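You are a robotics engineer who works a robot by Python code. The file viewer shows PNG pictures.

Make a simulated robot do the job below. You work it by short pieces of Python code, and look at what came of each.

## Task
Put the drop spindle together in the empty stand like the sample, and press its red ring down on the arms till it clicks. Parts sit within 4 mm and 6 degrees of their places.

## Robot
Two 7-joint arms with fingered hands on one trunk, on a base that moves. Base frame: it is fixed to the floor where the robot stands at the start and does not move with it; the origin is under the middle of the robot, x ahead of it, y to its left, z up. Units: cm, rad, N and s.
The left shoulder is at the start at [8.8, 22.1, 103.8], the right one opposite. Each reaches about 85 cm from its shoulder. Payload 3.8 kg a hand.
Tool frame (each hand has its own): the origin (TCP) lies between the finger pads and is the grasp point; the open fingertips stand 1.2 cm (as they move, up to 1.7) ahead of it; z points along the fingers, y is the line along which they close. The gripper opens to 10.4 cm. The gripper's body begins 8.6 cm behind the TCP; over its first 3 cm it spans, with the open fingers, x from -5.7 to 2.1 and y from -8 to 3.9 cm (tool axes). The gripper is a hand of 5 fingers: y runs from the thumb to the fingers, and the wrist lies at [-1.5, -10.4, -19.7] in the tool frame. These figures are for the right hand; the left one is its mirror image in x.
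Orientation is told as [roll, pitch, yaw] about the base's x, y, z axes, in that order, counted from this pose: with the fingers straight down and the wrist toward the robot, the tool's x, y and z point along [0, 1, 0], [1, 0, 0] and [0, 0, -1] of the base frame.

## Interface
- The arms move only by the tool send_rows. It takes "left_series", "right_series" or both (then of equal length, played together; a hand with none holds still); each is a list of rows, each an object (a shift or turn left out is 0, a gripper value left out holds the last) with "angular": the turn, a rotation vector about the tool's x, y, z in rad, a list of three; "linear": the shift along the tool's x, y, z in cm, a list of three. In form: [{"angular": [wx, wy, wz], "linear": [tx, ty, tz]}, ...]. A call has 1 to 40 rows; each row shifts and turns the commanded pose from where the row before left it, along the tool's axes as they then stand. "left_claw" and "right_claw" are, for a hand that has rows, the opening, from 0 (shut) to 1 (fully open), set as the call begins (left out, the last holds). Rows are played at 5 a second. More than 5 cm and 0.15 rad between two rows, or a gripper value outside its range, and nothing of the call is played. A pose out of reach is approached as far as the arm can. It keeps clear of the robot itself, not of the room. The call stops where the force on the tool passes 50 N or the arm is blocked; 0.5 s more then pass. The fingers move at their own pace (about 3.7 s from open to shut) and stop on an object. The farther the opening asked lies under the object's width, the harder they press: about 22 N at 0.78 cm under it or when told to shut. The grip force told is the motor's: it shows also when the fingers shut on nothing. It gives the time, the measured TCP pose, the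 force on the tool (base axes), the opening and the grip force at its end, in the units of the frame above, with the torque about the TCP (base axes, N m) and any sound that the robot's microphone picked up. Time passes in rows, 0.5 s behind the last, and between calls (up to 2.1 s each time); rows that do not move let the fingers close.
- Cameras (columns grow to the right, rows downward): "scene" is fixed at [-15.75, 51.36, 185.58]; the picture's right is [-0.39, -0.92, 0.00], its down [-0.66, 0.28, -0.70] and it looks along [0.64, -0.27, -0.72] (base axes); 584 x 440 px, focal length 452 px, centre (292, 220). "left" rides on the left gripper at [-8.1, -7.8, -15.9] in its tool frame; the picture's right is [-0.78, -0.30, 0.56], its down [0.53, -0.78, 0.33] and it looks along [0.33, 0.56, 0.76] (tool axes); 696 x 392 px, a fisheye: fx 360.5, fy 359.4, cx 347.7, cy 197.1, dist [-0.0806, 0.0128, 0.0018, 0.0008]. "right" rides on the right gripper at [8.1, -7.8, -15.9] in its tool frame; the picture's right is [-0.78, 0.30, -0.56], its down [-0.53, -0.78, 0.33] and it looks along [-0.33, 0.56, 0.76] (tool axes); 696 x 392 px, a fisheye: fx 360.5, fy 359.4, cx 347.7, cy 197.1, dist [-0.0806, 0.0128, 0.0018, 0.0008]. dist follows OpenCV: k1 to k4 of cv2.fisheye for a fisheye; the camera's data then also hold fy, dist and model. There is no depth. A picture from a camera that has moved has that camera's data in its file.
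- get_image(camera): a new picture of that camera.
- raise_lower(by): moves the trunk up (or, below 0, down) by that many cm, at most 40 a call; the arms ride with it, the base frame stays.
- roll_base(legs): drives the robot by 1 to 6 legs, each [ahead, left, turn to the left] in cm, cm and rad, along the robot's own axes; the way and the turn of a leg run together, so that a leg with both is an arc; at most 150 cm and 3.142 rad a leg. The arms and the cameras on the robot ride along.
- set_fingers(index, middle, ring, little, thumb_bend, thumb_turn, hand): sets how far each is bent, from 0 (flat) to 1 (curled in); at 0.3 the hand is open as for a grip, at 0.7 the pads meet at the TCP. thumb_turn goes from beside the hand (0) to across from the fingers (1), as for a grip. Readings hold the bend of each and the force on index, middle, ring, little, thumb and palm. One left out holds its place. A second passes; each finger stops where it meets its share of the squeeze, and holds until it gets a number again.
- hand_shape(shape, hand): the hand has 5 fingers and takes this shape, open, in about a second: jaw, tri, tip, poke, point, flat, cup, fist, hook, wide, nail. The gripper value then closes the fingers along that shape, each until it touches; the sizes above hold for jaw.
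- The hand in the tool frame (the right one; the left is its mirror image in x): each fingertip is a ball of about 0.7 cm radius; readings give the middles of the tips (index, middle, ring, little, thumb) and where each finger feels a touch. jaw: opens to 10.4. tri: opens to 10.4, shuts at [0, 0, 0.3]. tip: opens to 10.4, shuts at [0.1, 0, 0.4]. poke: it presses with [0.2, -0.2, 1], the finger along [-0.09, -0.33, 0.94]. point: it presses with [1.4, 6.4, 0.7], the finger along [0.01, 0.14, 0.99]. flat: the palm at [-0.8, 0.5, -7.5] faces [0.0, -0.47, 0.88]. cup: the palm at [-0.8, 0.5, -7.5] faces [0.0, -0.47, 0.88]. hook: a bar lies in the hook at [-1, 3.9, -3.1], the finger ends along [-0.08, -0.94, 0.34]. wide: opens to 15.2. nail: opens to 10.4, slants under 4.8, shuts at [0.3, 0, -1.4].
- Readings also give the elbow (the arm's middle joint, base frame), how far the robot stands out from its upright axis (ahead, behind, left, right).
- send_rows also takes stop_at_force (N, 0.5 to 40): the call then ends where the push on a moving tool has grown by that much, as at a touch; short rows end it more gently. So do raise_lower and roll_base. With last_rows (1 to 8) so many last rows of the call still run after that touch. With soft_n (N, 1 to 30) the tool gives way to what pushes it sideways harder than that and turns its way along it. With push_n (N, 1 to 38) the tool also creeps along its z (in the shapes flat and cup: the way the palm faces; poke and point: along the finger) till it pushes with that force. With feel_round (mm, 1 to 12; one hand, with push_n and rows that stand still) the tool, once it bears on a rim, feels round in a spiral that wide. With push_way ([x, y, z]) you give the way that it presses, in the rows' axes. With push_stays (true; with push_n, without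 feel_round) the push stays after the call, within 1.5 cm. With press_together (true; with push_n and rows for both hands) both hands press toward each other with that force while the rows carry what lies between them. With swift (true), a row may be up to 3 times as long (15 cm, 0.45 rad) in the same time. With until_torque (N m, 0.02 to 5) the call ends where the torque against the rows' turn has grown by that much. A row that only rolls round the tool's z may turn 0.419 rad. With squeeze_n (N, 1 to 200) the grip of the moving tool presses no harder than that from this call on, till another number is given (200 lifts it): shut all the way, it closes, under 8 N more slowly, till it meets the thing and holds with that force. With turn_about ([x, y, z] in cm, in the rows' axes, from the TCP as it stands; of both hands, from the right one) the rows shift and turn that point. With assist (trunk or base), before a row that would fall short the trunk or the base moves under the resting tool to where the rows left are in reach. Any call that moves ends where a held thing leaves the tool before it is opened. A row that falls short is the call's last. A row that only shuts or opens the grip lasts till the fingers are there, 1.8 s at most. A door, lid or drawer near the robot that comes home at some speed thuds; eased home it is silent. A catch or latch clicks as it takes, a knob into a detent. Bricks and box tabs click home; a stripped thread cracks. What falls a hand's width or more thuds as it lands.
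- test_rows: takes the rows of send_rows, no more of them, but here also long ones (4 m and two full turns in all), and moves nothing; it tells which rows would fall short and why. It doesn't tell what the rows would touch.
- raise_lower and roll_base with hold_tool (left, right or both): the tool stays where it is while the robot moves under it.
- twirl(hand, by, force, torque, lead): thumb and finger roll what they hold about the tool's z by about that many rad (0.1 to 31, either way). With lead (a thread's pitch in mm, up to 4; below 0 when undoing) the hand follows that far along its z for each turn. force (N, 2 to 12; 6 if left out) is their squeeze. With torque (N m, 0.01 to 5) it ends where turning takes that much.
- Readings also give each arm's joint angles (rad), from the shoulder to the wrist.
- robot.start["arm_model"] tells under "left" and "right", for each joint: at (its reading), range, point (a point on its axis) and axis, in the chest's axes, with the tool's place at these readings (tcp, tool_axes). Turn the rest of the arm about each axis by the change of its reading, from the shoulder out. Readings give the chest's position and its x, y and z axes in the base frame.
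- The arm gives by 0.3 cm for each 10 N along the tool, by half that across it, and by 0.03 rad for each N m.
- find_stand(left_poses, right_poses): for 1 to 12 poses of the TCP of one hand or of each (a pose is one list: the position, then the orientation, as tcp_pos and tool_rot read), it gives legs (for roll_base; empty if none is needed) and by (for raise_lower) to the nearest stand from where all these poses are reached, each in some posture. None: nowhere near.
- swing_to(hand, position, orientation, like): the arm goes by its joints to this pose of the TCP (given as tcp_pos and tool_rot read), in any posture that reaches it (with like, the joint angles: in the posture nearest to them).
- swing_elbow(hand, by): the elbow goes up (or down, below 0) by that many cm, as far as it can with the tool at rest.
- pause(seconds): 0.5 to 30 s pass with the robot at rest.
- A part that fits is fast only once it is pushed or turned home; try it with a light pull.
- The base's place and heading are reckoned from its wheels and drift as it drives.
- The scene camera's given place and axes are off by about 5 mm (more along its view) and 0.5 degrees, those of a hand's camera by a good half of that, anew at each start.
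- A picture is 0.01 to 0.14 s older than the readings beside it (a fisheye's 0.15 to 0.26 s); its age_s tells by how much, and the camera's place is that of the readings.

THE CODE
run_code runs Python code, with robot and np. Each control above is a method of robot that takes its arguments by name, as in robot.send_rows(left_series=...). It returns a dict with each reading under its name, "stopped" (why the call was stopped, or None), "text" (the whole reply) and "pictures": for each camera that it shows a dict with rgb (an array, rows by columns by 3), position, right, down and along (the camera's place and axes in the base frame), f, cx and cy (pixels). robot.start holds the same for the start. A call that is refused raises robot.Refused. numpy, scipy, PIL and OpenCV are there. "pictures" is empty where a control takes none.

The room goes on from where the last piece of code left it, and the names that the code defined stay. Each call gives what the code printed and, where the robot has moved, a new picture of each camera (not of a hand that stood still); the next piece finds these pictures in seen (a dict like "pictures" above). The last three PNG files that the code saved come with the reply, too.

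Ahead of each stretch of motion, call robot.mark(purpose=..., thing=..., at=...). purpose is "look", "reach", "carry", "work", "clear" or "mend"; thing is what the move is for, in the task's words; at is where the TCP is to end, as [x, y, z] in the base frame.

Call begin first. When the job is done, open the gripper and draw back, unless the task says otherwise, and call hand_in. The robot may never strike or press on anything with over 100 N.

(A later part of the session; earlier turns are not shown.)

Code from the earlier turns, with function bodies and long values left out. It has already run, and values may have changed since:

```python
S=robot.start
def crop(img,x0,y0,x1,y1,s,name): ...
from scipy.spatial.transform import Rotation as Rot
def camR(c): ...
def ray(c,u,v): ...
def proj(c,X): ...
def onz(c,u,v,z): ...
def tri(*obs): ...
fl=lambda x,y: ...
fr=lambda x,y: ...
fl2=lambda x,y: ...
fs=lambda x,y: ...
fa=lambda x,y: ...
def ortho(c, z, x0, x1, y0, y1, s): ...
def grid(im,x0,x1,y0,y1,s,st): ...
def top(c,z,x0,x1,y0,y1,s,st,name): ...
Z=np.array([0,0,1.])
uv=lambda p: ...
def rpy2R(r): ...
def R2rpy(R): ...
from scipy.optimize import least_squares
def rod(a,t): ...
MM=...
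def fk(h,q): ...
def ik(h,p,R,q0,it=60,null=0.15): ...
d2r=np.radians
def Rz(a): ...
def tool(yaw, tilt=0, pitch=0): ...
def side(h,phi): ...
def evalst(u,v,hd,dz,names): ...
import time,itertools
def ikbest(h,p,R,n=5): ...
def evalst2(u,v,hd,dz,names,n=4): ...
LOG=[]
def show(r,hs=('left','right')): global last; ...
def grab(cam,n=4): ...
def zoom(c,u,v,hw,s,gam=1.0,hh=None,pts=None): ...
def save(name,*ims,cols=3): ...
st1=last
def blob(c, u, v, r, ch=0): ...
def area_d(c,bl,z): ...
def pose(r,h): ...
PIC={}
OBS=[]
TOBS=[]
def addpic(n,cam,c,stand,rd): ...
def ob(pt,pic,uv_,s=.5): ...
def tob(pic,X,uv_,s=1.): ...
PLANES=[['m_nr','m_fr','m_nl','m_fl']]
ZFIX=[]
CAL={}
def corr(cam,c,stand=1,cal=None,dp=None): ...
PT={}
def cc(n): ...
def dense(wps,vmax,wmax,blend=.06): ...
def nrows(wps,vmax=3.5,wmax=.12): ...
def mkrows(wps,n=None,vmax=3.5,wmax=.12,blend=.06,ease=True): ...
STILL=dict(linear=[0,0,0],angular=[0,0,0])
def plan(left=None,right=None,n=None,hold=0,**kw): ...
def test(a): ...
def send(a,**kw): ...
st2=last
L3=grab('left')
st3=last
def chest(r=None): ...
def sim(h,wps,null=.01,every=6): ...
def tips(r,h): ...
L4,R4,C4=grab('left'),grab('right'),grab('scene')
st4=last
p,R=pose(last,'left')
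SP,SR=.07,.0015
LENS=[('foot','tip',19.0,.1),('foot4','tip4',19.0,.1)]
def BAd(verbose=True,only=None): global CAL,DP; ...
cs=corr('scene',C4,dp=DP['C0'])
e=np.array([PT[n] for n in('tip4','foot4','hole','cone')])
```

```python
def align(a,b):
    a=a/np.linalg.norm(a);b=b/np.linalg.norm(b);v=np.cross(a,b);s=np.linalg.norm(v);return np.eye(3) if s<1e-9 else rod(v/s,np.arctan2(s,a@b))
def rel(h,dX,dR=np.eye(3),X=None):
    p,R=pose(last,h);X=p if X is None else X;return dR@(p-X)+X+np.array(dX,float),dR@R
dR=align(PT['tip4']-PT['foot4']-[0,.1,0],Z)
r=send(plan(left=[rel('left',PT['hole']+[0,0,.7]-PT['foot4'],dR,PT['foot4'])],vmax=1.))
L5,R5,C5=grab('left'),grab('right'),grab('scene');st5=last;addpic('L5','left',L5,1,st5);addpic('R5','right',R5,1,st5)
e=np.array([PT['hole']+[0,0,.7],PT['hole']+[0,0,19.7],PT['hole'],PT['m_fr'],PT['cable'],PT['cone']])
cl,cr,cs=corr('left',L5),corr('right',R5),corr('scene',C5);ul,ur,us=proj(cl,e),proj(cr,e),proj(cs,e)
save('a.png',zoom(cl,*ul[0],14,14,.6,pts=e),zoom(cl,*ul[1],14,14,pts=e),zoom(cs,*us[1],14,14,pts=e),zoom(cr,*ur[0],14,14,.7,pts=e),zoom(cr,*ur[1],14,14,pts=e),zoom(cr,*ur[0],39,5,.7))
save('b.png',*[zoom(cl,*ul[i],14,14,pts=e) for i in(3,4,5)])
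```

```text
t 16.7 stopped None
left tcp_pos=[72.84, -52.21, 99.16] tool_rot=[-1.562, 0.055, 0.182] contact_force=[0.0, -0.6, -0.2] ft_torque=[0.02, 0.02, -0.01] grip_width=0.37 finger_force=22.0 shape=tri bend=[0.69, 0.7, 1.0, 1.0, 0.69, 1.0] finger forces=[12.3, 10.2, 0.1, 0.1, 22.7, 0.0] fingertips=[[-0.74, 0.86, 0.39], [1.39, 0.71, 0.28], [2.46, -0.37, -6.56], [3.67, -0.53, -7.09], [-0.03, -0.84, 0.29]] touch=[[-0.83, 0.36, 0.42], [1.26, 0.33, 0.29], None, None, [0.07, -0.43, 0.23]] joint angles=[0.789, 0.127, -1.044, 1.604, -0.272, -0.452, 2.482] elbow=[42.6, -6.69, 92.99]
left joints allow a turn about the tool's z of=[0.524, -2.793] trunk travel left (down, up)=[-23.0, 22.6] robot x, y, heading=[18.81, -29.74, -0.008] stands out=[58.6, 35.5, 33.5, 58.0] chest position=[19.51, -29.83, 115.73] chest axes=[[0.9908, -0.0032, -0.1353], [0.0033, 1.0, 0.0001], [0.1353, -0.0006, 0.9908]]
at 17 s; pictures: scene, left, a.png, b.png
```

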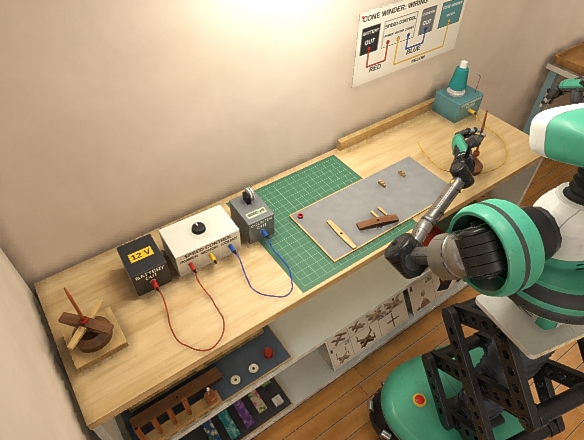

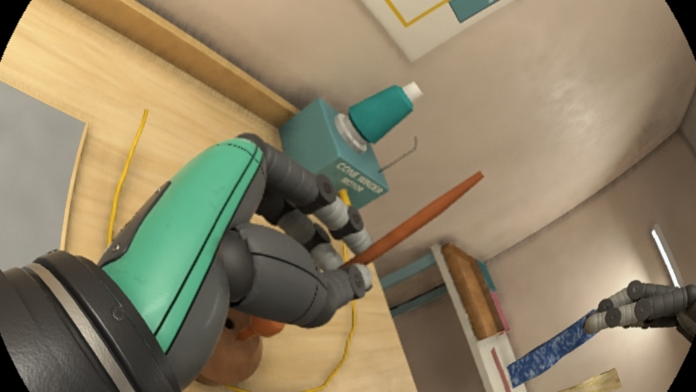

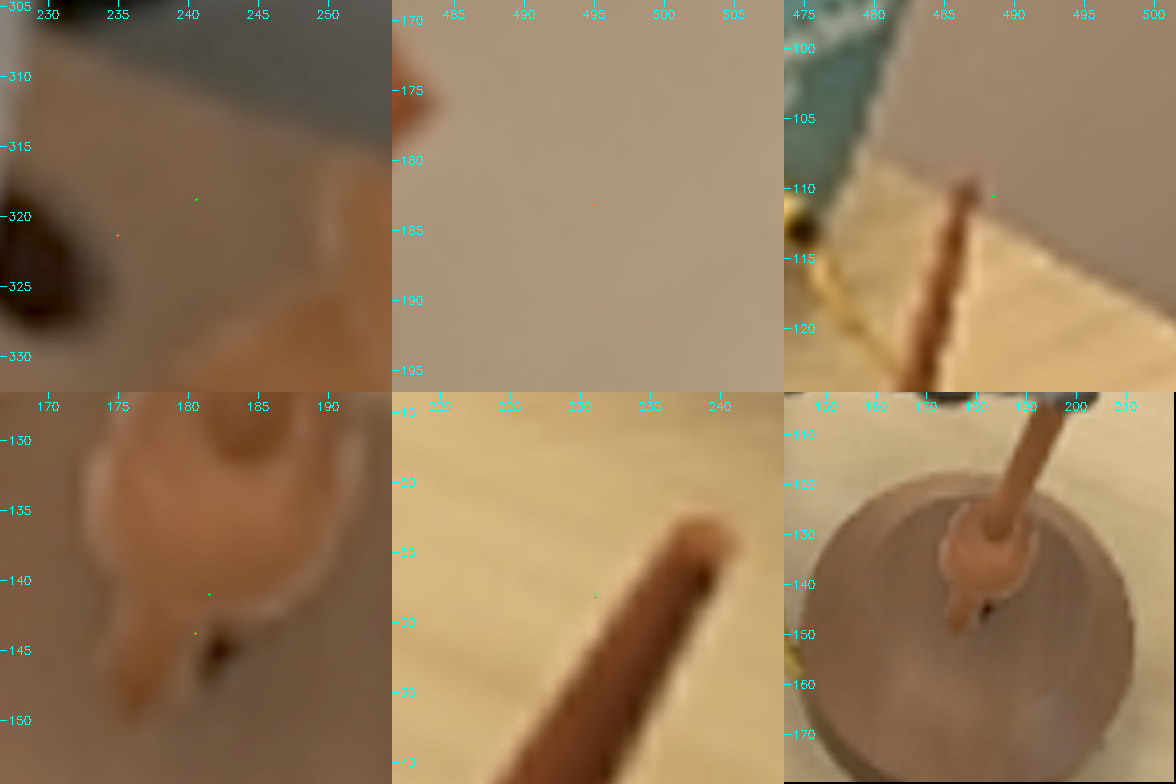

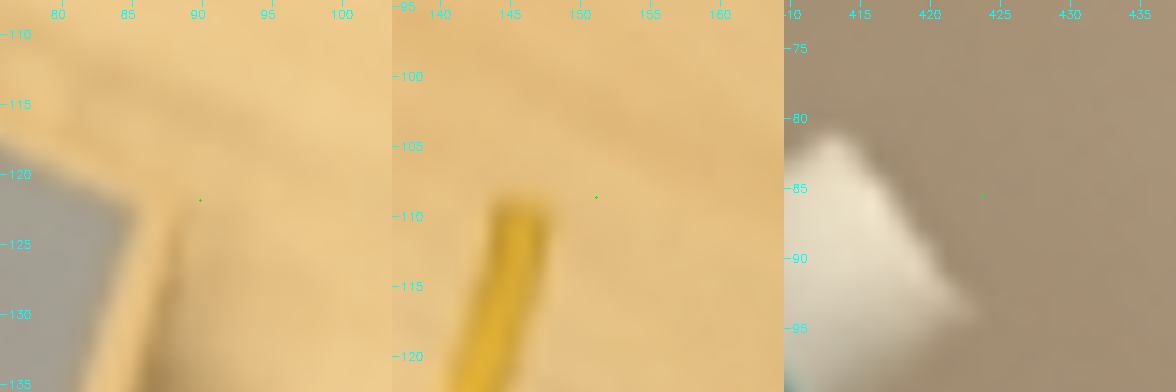

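```python
ims=[]
for i in range(3):
    x=robot.get_image(camera='left');c=x['pictures']['left'];print(x['text'],x['taken'],c['age_s'],c['position'],c['along']);ims.append(zoom(c,360,255,140,3,.7,hh=95))
print(L5['position'],L5['along'])
ims+= [zoom(c,360,255,140,3,.7,hh=95) for c in (L3,L4,L5)]
save('a.png',*ims[2:],cols=2)
R5b=grab('right')
save('b.png',zoom(R4,200,80,40,6,.7,hh=80),zoom(R5,200,80,40,6,.7,hh=80),zoom(R5b,200,80,40,6,.7,hh=80))
print(LOG[-1]['text'])
```

```text
taken  0.225 [ 62.63 -37.79 107.89] [ 0.66 -0.65 -0.37]
taken  0.225 [ 62.63 -37.79 107.89] [ 0.66 -0.65 -0.37]
taken  0.225 [ 62.63 -37.79 107.89] [ 0.66 -0.65 -0.37]
[ 62.63 -37.79 107.89] [ 0.66 -0.65 -0.37]
time_s: 16.7
left_tcp_pos: [72.84, -52.21, 99.16]
left_tool_rot: [-1.562, 0.055, 0.182]
left_contact_force: [0.0, -0.6, -0.2]
left_ft_torque: [0.02, 0.02, -0.01]
left_grip_width: 0.37
left_finger_force: 22.0
left_shape: tri
left_bend: [0.69, 0.7, 1.0, 1.0, 0.69, 1.0]
left_finger forces: [12.3, 10.2, 0.1, 0.1, 22.7, 0.0]
left_fingertips: [[-0.74, 0.86, 0.39], [1.39, 0.71, 0.28], [2.46, -0.37, -6.56], [3.67, -0.53, -7.09], [-0.03, -0.84, 0.29]]
left_touch: [[-0.83, 0.36, 0.42], [1.26, 0.33, 0.29], -, -, [0.07, -0.43, 0.23]]
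left_joint angles: [0.789, 0.127, -1.044, 1.604, -0.272, -0.452, 2.482]
left_elbow: [42.6, -6.69, 92.99]
right_tcp_pos: [60.36, -66.16, 110.93]
right_tool_rot: [0.0, 0.0, -0.004]
right_contact_force: [0.4, 0.7, 0.3]
right_ft_torque: [-0.01, 0.02, 0.01]
right_grip_width: 10.36
right_finger_force: 0.1
right_shape: jaw
right_bend: [0.3, 0.3, 0.3, 0.3, 0.3, 0.97]
right_finger forces: [0.0, 0.0, 0.0, 0.1, 0.1, 0.0]
right_fingertips: [[0.59, 5.81, 0.25], [-1.11, 5.92, 0.42], [-2.79, 5.89, -0.04], [-4.31, 5.68, -1.83], [0.07, -5.87, 0.23]]
right_joint angles: [0.902, 1.822, -0.351, 2.166, 1.658, -1.246, 0.522]
right_elbow: [21.22, -80.48, 121.6]
left joints allow a turn about the tool's z of: [0.524, -2.793]
trunk travel left (down, up): [-23.0, 22.6]
robot x, y, heading: [18.81, -29.74, -0.008]
stands out: [58.6, 35.5, 33.5, 58.0]
chest position: [19.51, -29.83, 115.73]
chest axes: [[0.9908, -0.0032, -0.1353], [0.0033, 1.0, 0.0001], [0.1353, -0.0006, 0.9908]]
at 17 s; pictures: a.png, b.png
```

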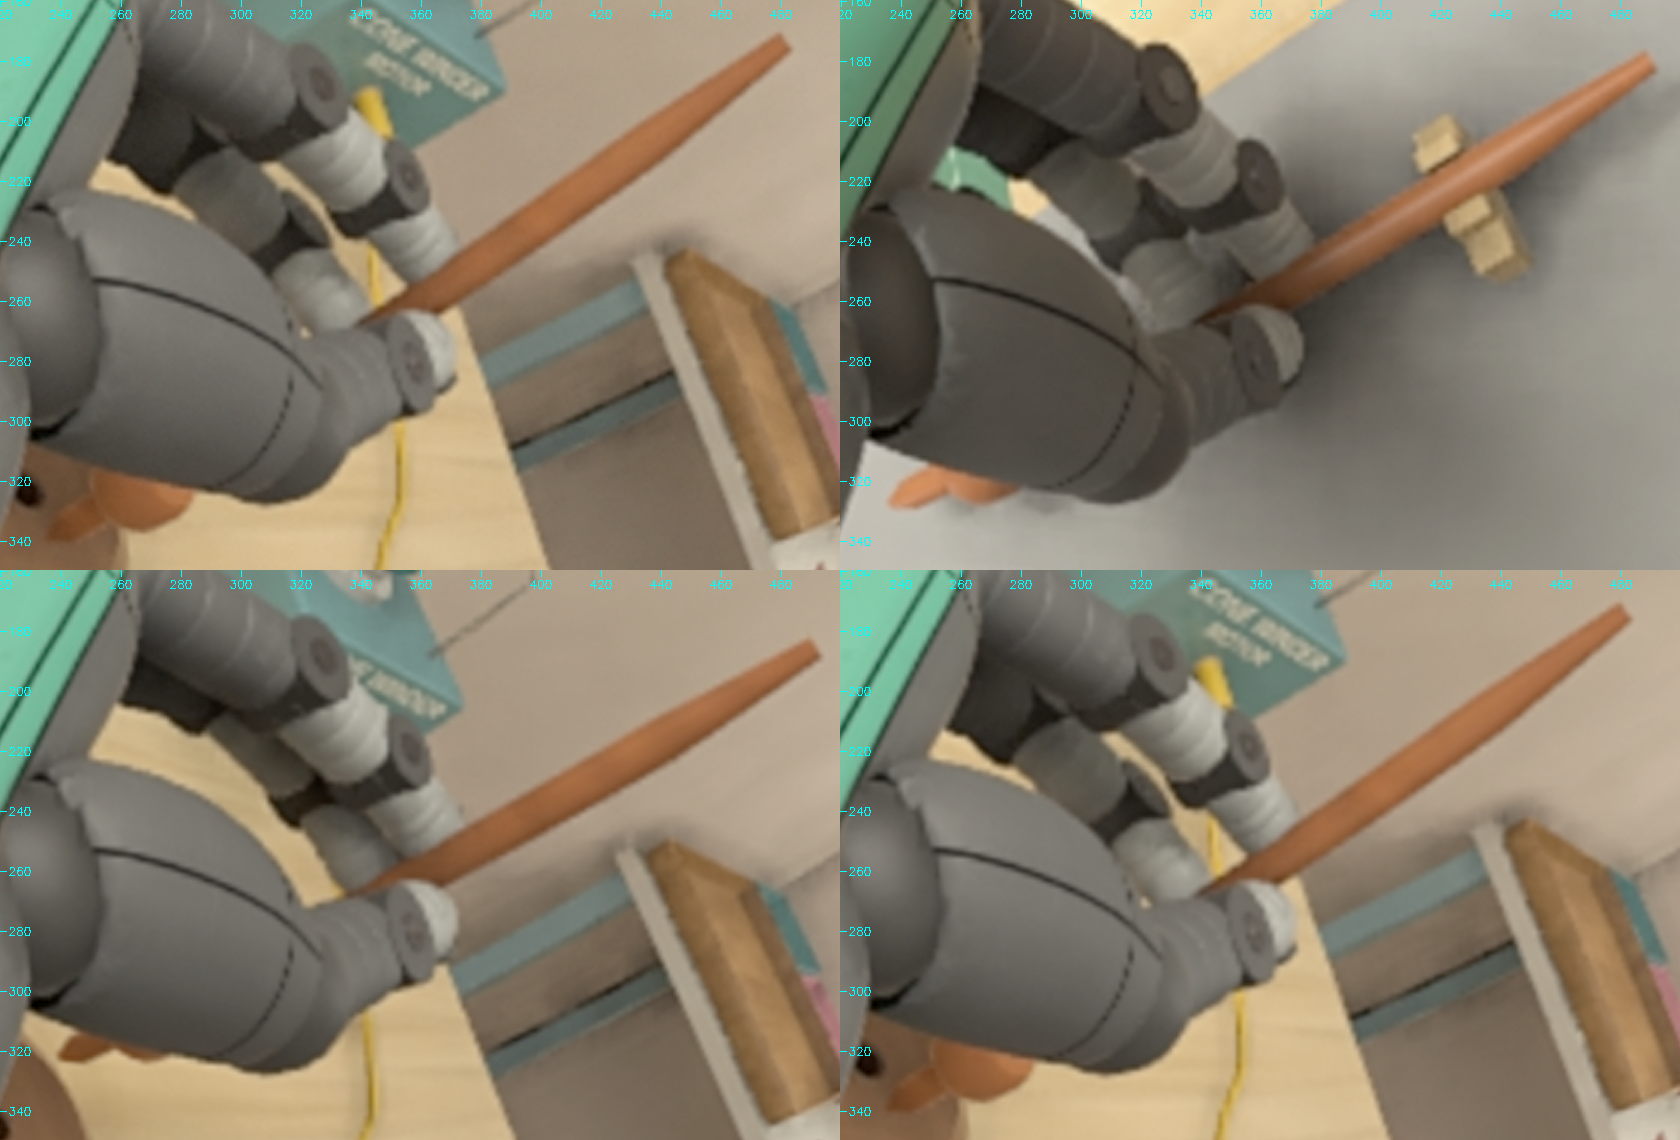

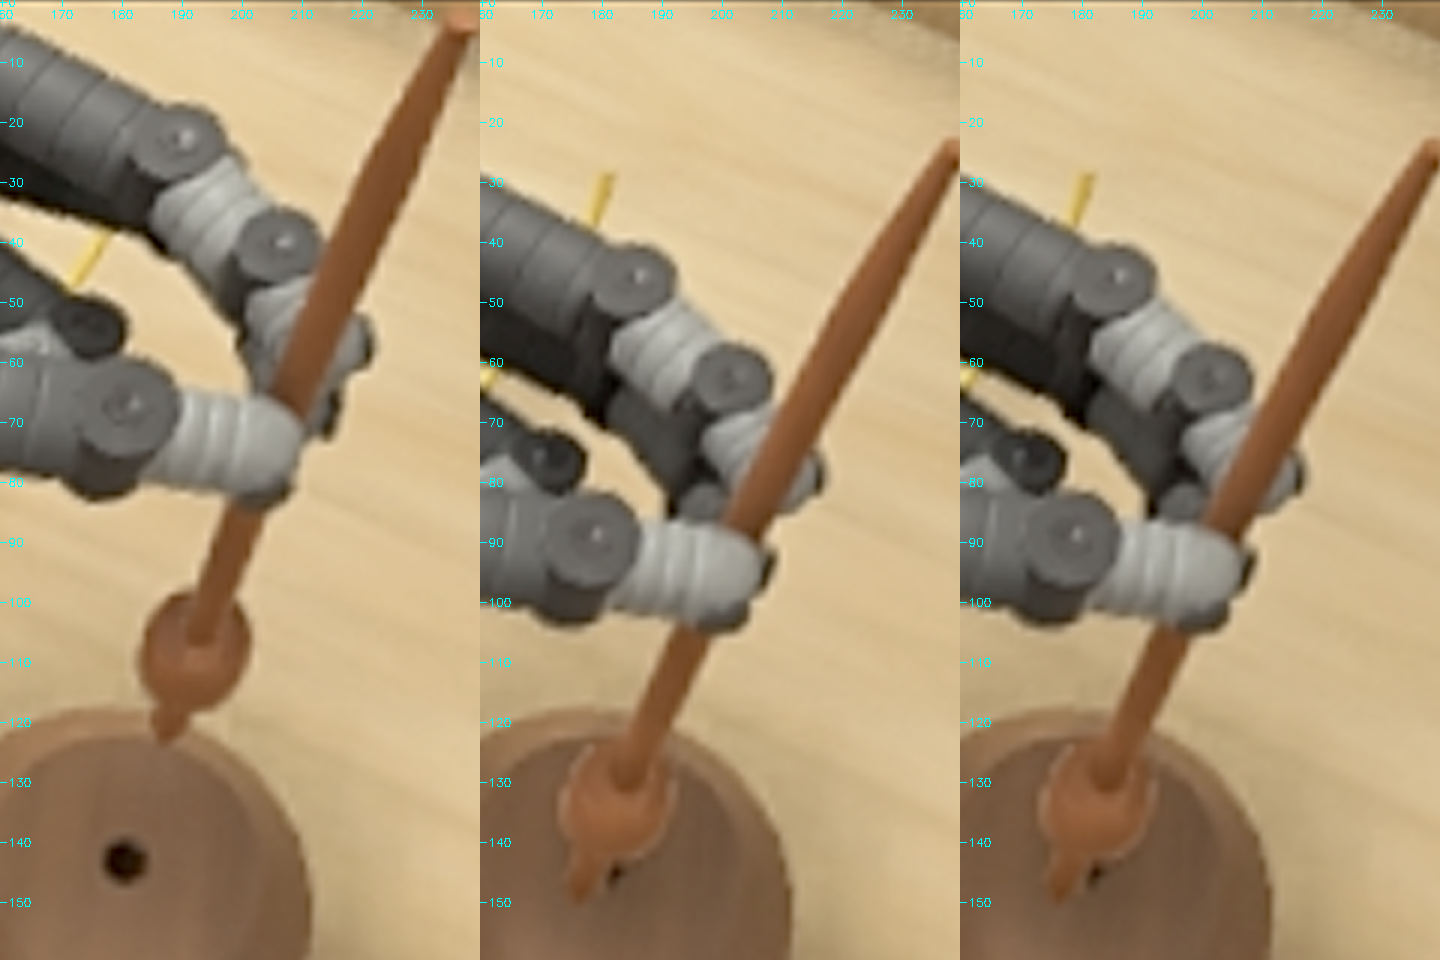

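```python
ims=[]
for i in range(3):
    r=robot.pause(seconds=.5);last=r;print(r['time_s'],r['left_tcp_pos'],r['left_tool_rot'],[r['left_fingertips'][k] for k in(0,1,4)],r['left_finger forces'],r['left_contact_force'])
    c=grab('left',1);ims.append(zoom(c,360,255,140,3,.7,hh=95));print(c['position'])
save('a.png',*ims,cols=2)
```

```text
17.2 [72.77, -52.19, 99.26] [-1.562, 0.055, 0.182] [[-0.8, 0.83, 0.36], [1.39, 0.71, 0.28], [0.07, -0.86, 0.25]] [12.1, 10.0, 0.1, 0.0, 22.0, 0.0] [-0.2, 0.8, -0.7]
[ 62.55 -37.83 108.01]
17.7 [72.77, -52.18, 99.26] [-1.562, 0.055, 0.182] [[-0.67, 0.91, 0.42], [1.39, 0.71, 0.28], [-0.03, -0.89, 0.33]] [11.7, 9.5, 0.1, 0.0, 21.1, 0.0] [-0.7, 0.2, 0.1]
[ 62.55 -37.83 108.02]
18.2 [72.78, -52.18, 99.26] [-1.562, 0.055, 0.182] [[-0.96, 0.69, 0.42], [1.39, 0.71, 0.28], [-0.03, -0.94, 0.34]] [12.2, 10.3, 0.0, 0.0, 22.7, 0.0] [-0.7, 0.3, 0.1]
[ 62.56 -37.82 108.02]
at 18 s; pictures: scene, a.png
```

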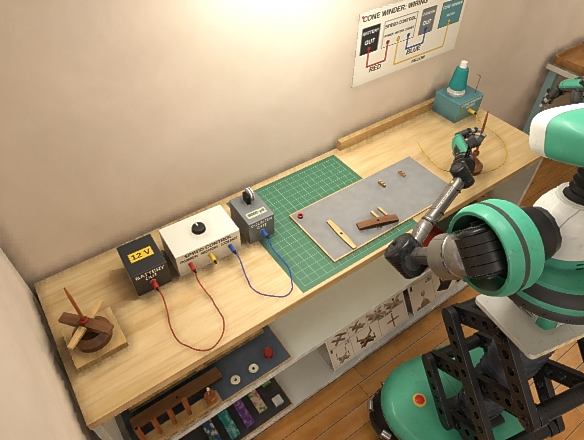

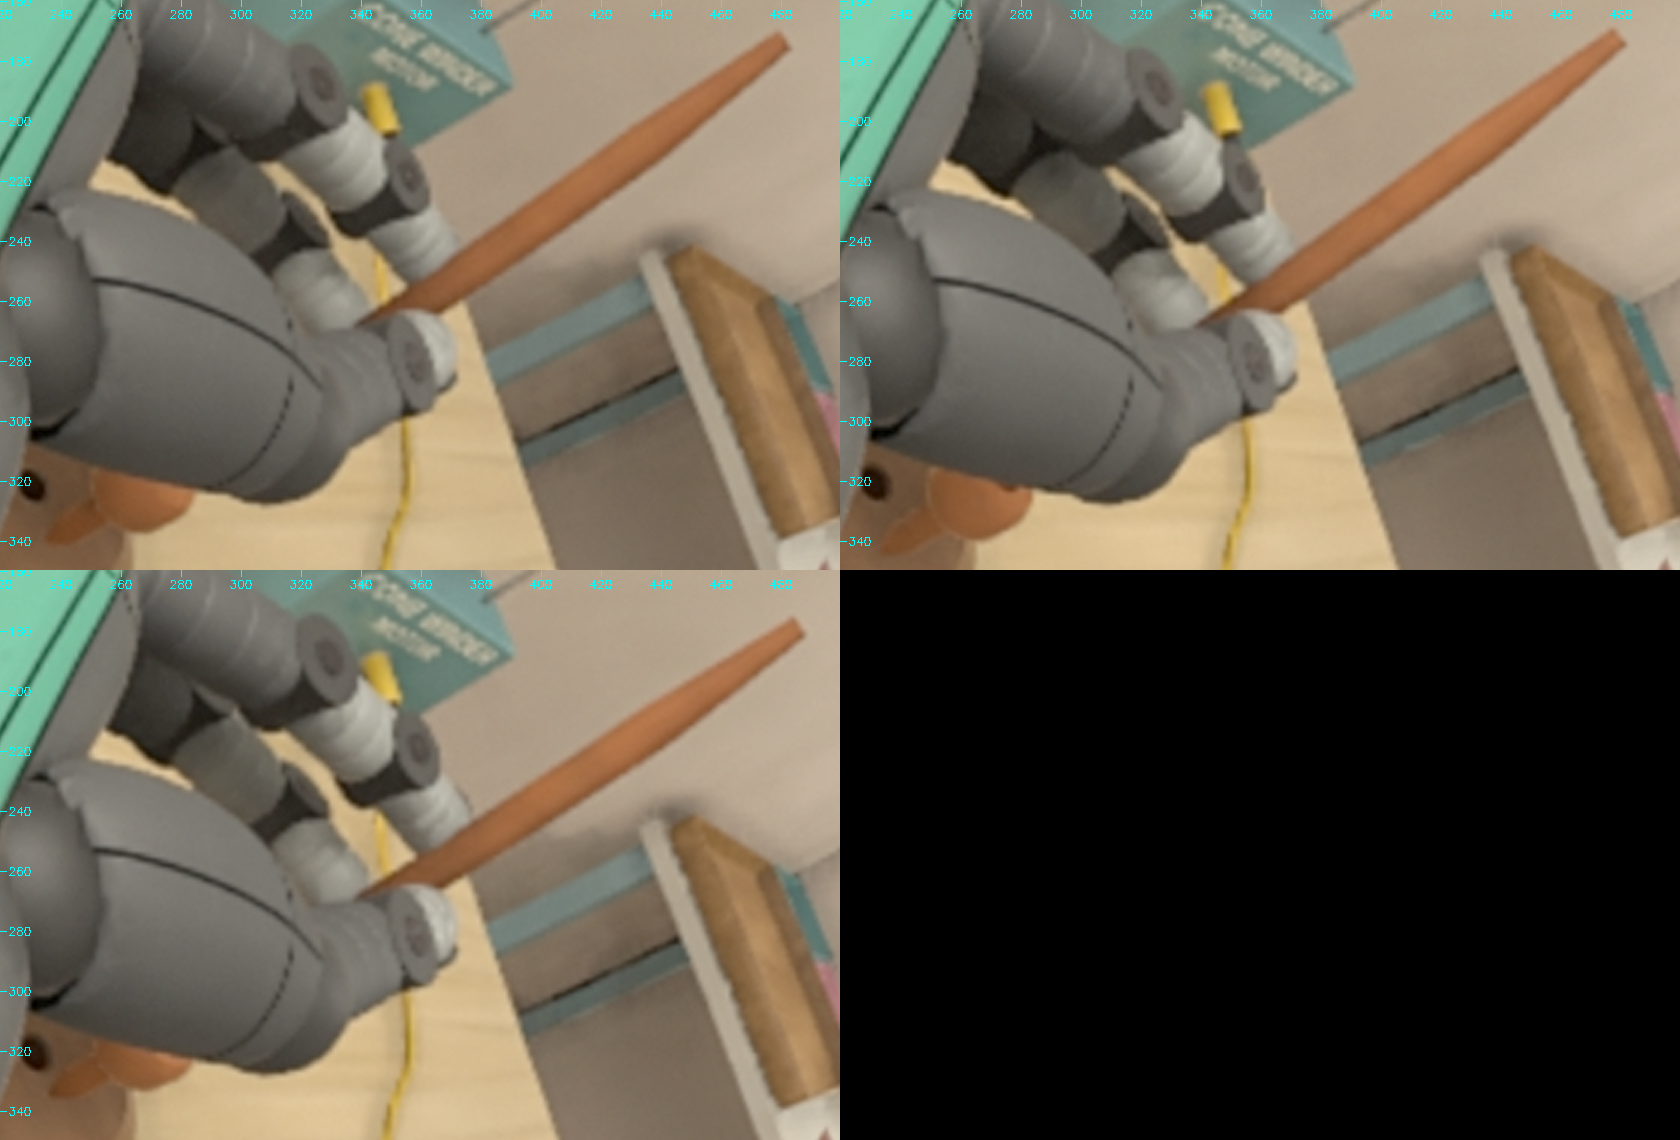

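```python
r=send({'left_series':[STILL]*3},left_claw=0,squeeze_n=7)
ims=[]
for i in range(3):
    r=robot.pause(seconds=.5);last=r;print(r['time_s'],r['left_tcp_pos'],r['left_tool_rot'],[r['left_fingertips'][k] for k in(0,1,4)],r['left_finger forces'],r['left_contact_force'])
    c=grab('left',1);ims.append(zoom(c,360,255,140,3,.7,hh=95))
save('a.png',*ims,cols=2)
```

```text
t 18.9 stopped stopped in row 2 (left hand): the held thing left the tool; the commanded pose is now the measured one
left tcp_pos=[72.77, -52.19, 99.27] tool_rot=[-1.562, 0.055, 0.182] contact_force=[0.1, -0.5, -0.3] mean force=[-0.13, -0.11, -0.09] ft_torque=[-0.02, -0.02, 0.01] grip_width=0.05 finger_force=8.3 shape=tri bend=[0.71, 0.71, 1.0, 1.0, 0.73, 1.0] finger forces=[0.0, 0.0, 0.0, 0.0, 0.0, 0.1] fingertips=[[-0.91, 0.4, 0.31], [1.02, 0.36, 0.25], [2.46, -0.37, -6.56], [3.67, -0.53, -7.09], [0.0, -0.02, 0.04]] joint angles=[0.785, 0.127, -1.044, 1.607, -0.274, -0.454, 2.48] elbow=[42.38, -6.64, 92.78]
left joints allow a turn about the tool's z of=[0.524, -2.793] trunk travel left (down, up)=[-23.0, 22.7] robot x, y, heading=[18.81, -29.74, -0.008] stands out=[58.2, 35.5, 33.5, 58.0] chest position=[19.5, -29.83, 115.73] chest axes=[[0.9908, -0.0032, -0.1353], [0.0033, 1.0, 0.0001], [0.1353, -0.0006, 0.9908]] heard=thud stopped in row 2 (left hand)=the held thing left the tool; the commanded pose is now the measured one
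19.4 [72.77, -52.19, 99.27] [-1.562, 0.055, 0.182] [[-0.88, 0.49, 0.46], [0.92, 0.54, 0.26], [-0.07, -0.22, 0.12]] [0.1, 0.1, 0.0, 0.0, 0.1, 0.0] [0.1, -0.2, 0.0]
20.0 [72.77, -52.19, 99.27] [-1.562, 0.055, 0.182] [[-0.88, 0.49, 0.46], [0.92, 0.54, 0.26], [0.06, -0.44, 0.07]] [0.0, 0.0, 0.0, 0.0, 0.1, 0.0] [-0.1, 0.6, 0.6]
20.5 [72.77, -52.19, 99.26] [-1.562, 0.055, 0.182] [[-0.82, 0.18, 0.41], [0.83, 0.29, 0.4], [0.05, -0.6, 0.33]] [0.0, 0.0, 0.0, 0.1, 0.0, 0.0] [-0.6, 1.0, -0.3]
at 21 s; pictures: scene, a.png
```

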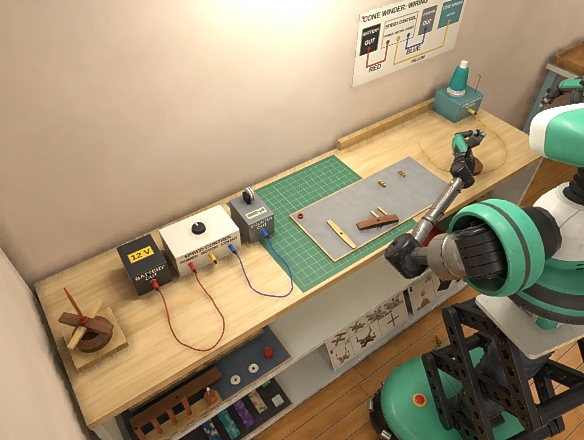

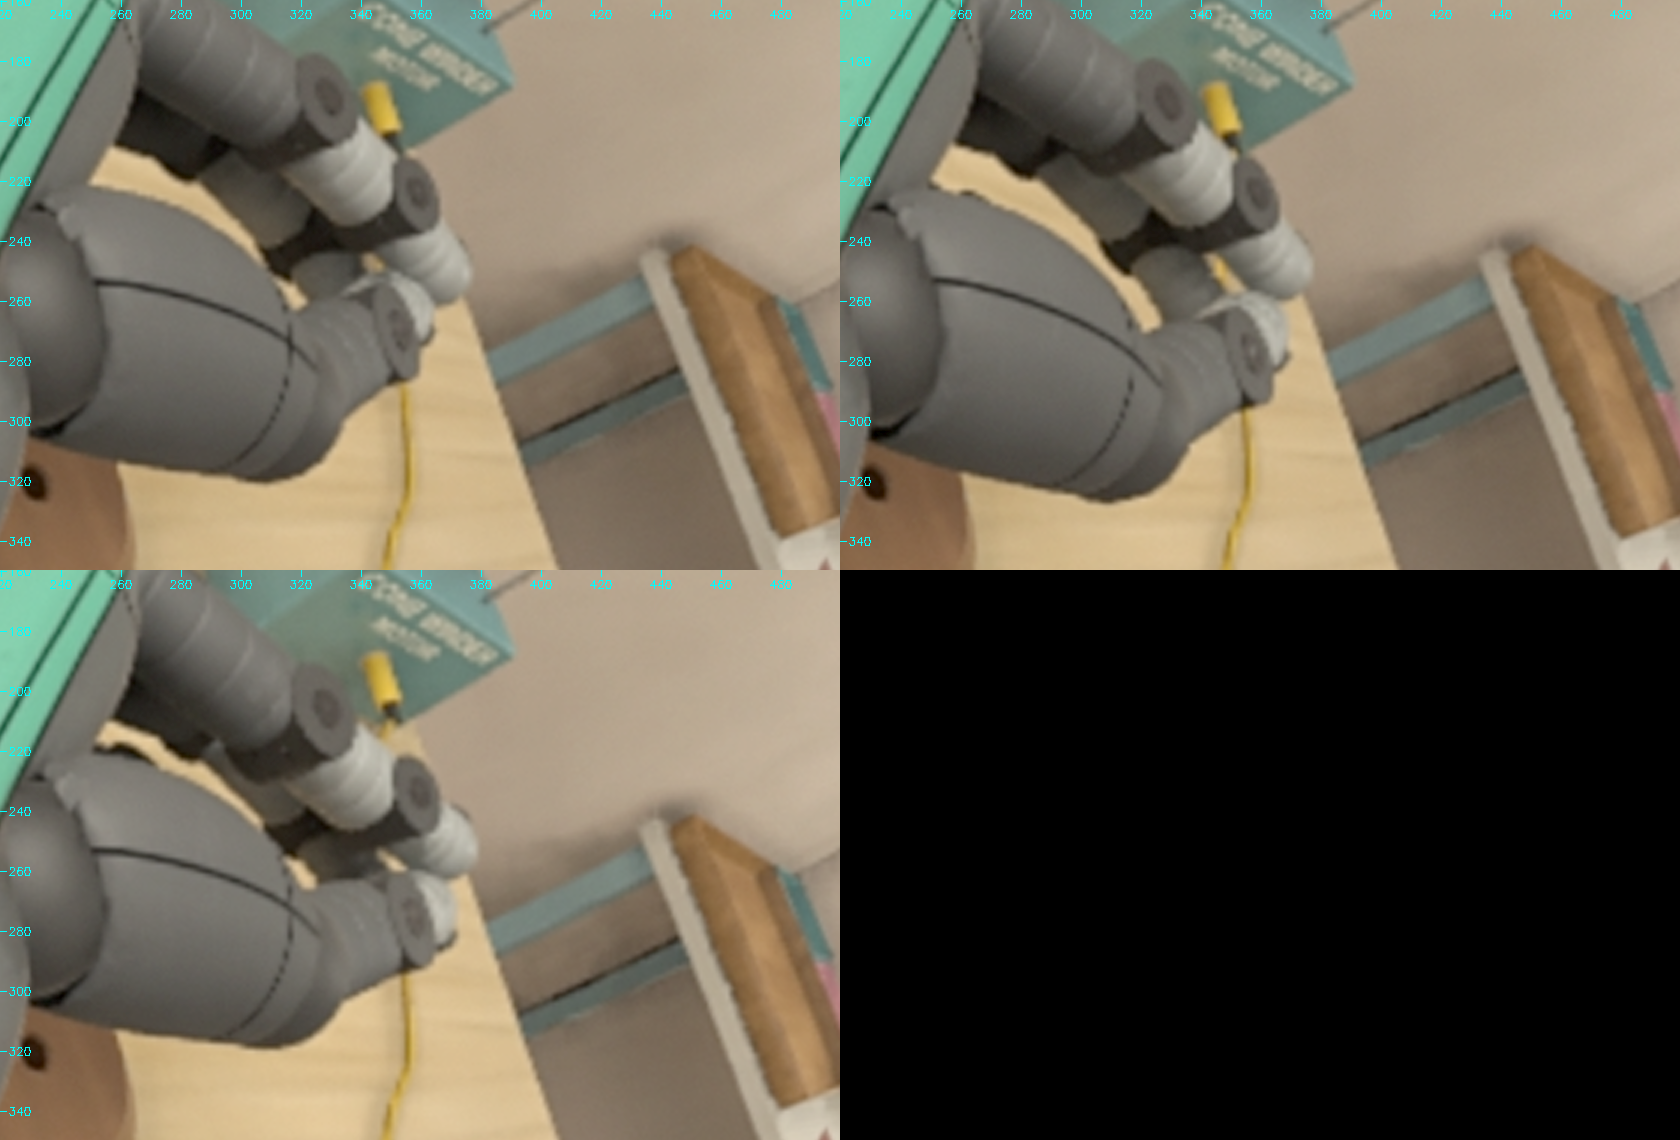

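```python
L6,R6,C6=grab('left'),grab('right'),grab('scene');st6=last
save('a.png',zoom(R6,348,196,348,2,.8,hh=196))
save('b.png',zoom(L6,348,196,348,2,.8,hh=196))
save('c.png',zoom(C6,440,260,144,4,.8,hh=180))
```

```text
at 21 s; pictures: a.png, b.png, c.png
```

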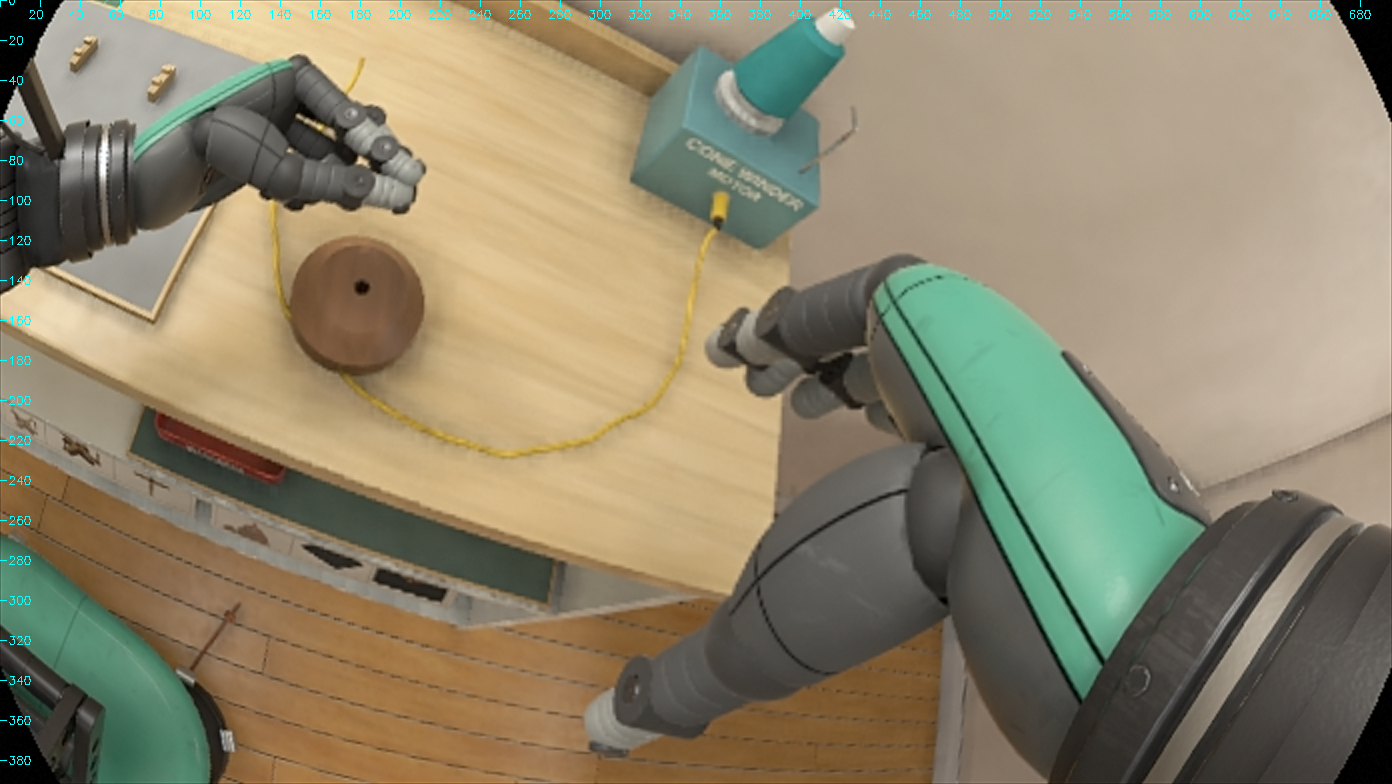

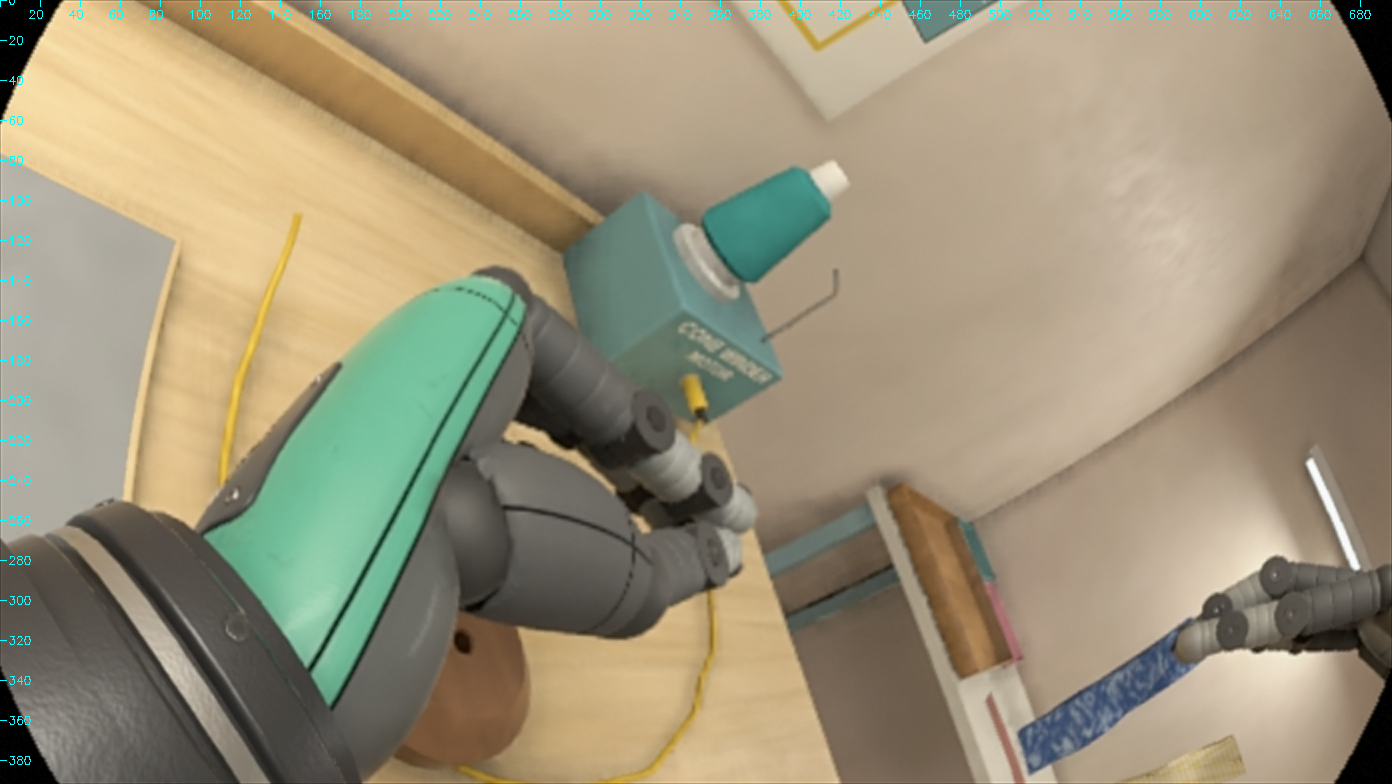

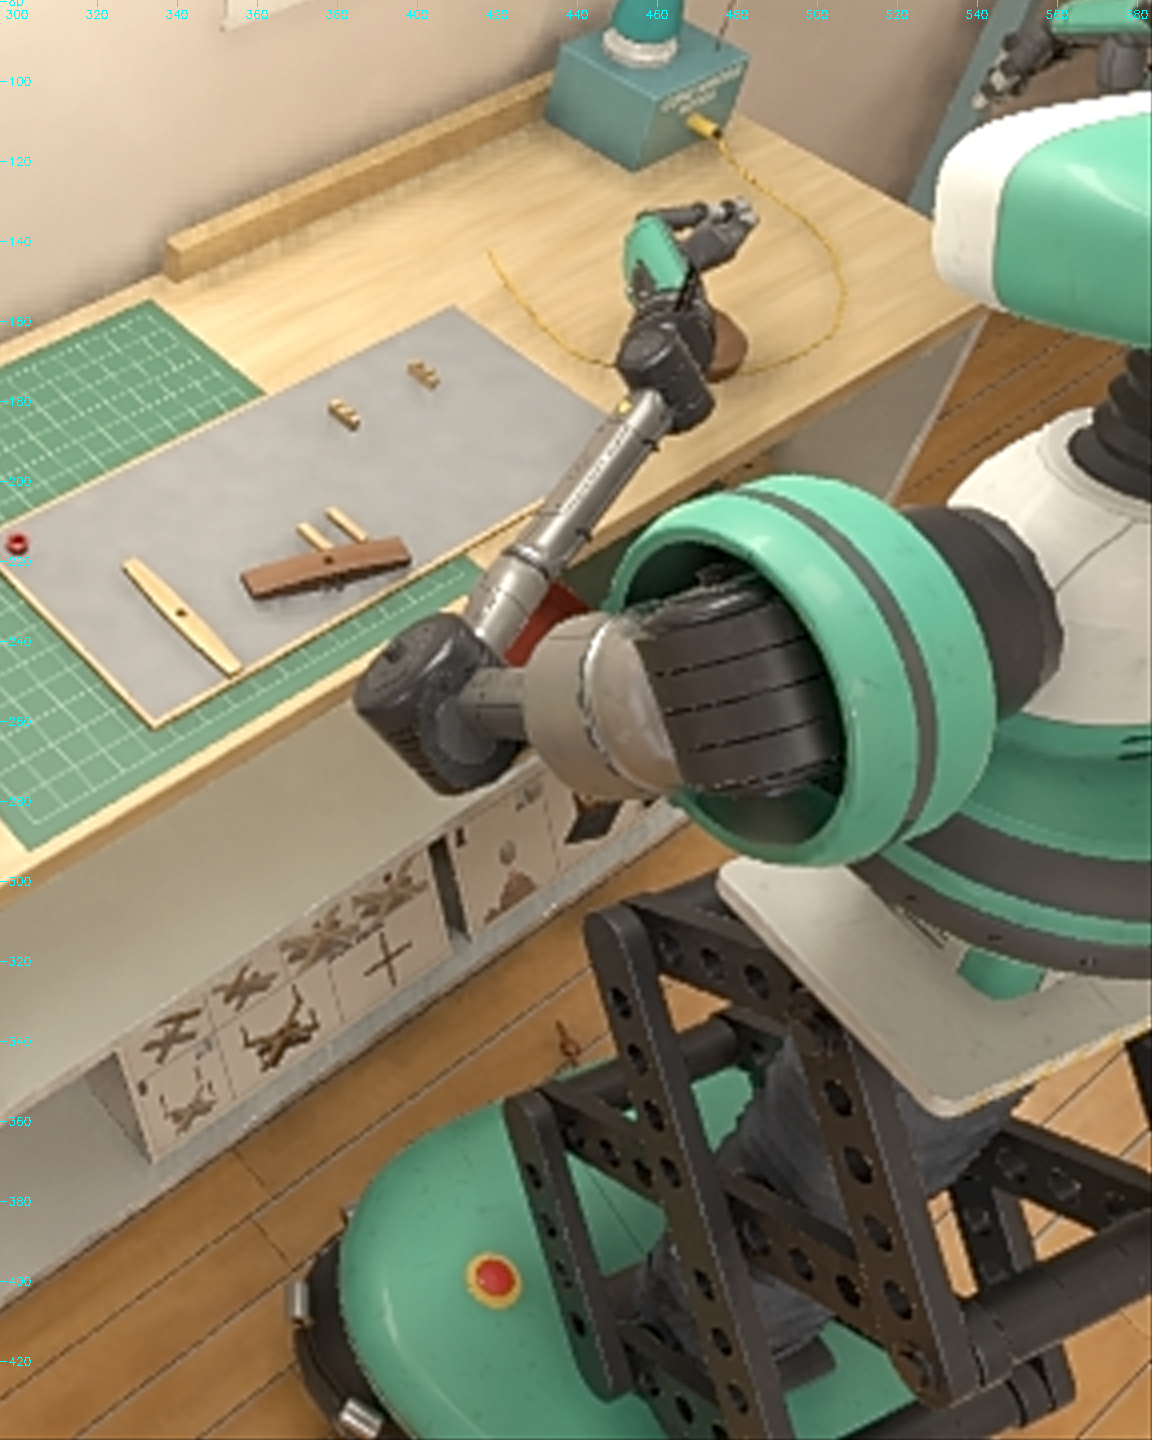

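```python
cr,cs=corr('right',R6),corr('scene',C6)
save('a.png',zoom(R6,108,322,35,12,.7),zoom(C6,440,345,20,14,.7))
print('bead',*tri((cr,116,308.5),(cs,438,341.5)))
print('foot',onz(cr,120,301.5,1.3),'bead',onz(cr,116,308.5,1.1),'vis end',onz(cr,95,335,.3))
# max reach
from scipy.optimize import minimize
h='right';rg=MM[h]['rg']
f=lambda q:-np.linalg.norm(fk(h,q)[0]-fk(h,q)[2][1])
s=minimize(f,[.4,.2,0,.3,0,.1,0],bounds=rg);print(-s.fun,s.x);p_,R_,pts,_=fk(h,s.x);print('wrist dist',np.linalg.norm(pts[5]-pts[1]),'dir in tool',R_.T@(p_-pts[1])/-s.fun)
for z in (8,6,5,4,3,2,1):
    for pit in (0,-20,-28):
        x=robot.find_stand(right_poses=[[50,-50,z,0,d2r(pit),0]]);print(z,pit,x['text'])
```

```text
bead [ 52.63 -49.66   0.33] [0.06, 0.06]
foot [ 55.68 -49.95   1.3 ] bead [ 52.68 -49.68   1.1 ] vis end [ 39.79 -46.53   0.3 ]
84.65222813891054 [ 0.4   0.2  -0.    0.19 -0.19  0.08 -0.3 ]
wrist dist 62.28113561933127 dir in tool [0.07 0.47 0.88]
8 0 legs: None
by: None
8 -20 legs: None
by: None
8 -28 legs: None
by: None
6 0 legs: None
by: None
6 -20 legs: None
by: None
6 -28 legs: None
by: None
5 0 legs: None
by: None
5 -20 legs: None
by: None
5 -28 legs: None
by: None
4 0 legs: None
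by: None
4 -20 legs: None
by: None
4 -28 legs: None
by: None
3 0 legs: None
by: None
3 -20 legs: None
by: None
3 -28 legs: None
by: None
2 0 legs: None
by: None
2 -20 legs: None
by: None
2 -28 legs: None
by: None
1 0 legs: None
by: None
1 -20 legs: None
by: None
1 -28 legs: None
by: None
at 21 s; pictures: scene, a.png
```

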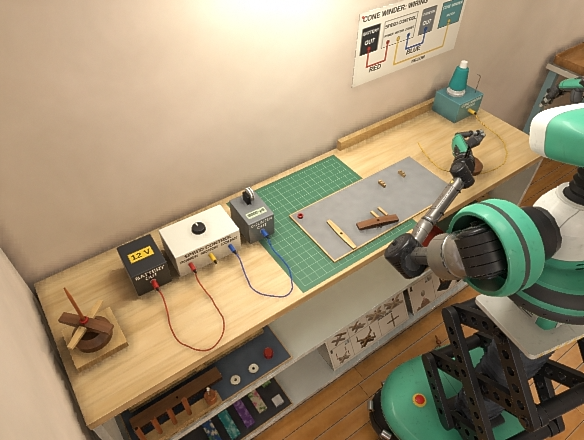

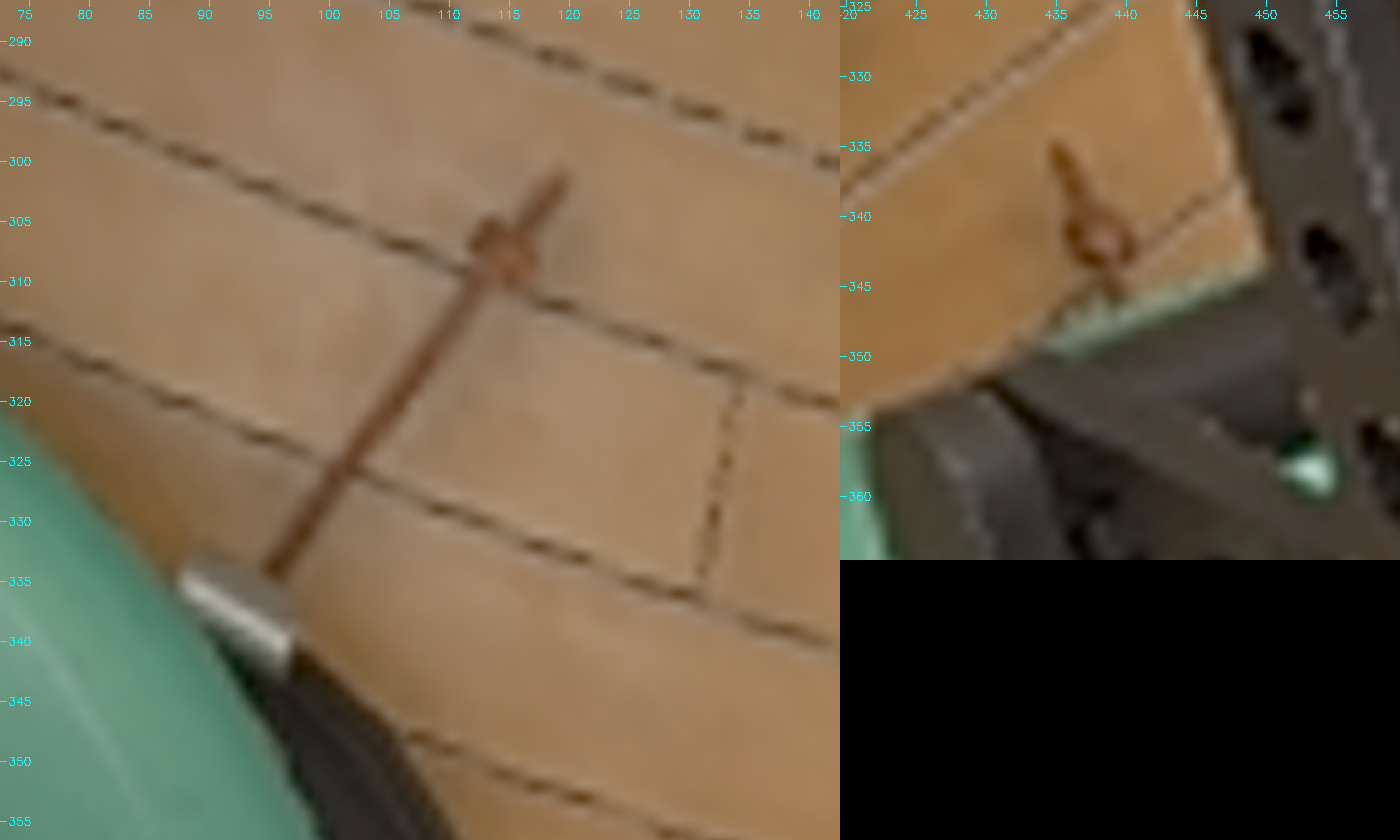

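```python
t=time.time()
def fstand(h,p,R):
    x=robot.find_stand(**{h+'_poses':[[float(a) for a in list(p)+list(R2rpy(R))]]});return x
print(tool(0,0,28)@[.07,.47,.88])
for yaw in (0,90,180,-90):
    for z in (50,40,30,25,20,15,12,10,8):
        x=fstand('right',[20,-70,z],tool(yaw,0,28));print(yaw,z,x['text'].replace('\n',' '),round(time.time()-t))
        if x['legs'] is None: break
```

```text
[ 0.    0.07 -1.  ]
0 50 legs: [] by: 0.0 0
0 40 legs: [] by: -10.0 1
0 30 legs: [] by: -20.0 1
0 25 legs: [] by: -20.0 1
0 20 legs: [[-7.5, -7.5, 0.0]] by: -20.0 1
0 15 legs: [[-7.5, -7.5, 0.0]] by: -20.0 1
0 12 legs: [[-7.5, -7.5, 0.0]] by: -20.0 2
0 10 legs: None by: None 2
90 50 legs: [] by: 0.0 2
90 40 legs: [] by: -10.0 2
90 30 legs: [] by: -20.0 2
90 25 legs: [] by: -20.0 3
90 20 legs: [[-15.0, -7.5, 0.0]] by: -20.0 3
90 15 legs: [[-15.0, -7.5, 0.0]] by: -20.0 3
90 12 legs: [[-15.0, -7.5, 0.0]] by: -20.0 3
90 10 legs: None by: None 3
180 50 legs: [] by: 0.0 4
180 40 legs: [] by: -10.0 4
180 30 legs: [] by: -20.0 4
180 25 legs: [] by: -20.0 5
180 20 legs: [[0.0, 0.0, -0.262]] by: -20.0 5
180 15 legs: [[0.0, 0.0, -0.262]] by: -20.0 5
180 12 legs: [[0.0, 0.0, -0.262]] by: -20.0 5
180 10 legs: None by: None 5
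-90 50 legs: [] by: 0.0 6
-90 40 legs: [] by: -10.0 6
-90 30 legs: [] by: -20.0 6
-90 25 legs: [] by: -20.0 6
-90 20 legs: [[-15.0, -7.5, 0.0]] by: -20.0 7
-90 15 legs: [[-15.0, -7.5, 0.0]] by: -20.0 7
-90 12 legs: [[-15.0, -7.5, 0.0]] by: -20.0 7
-90 10 legs: None by: None 7
at 21 s; pictures: scene
```

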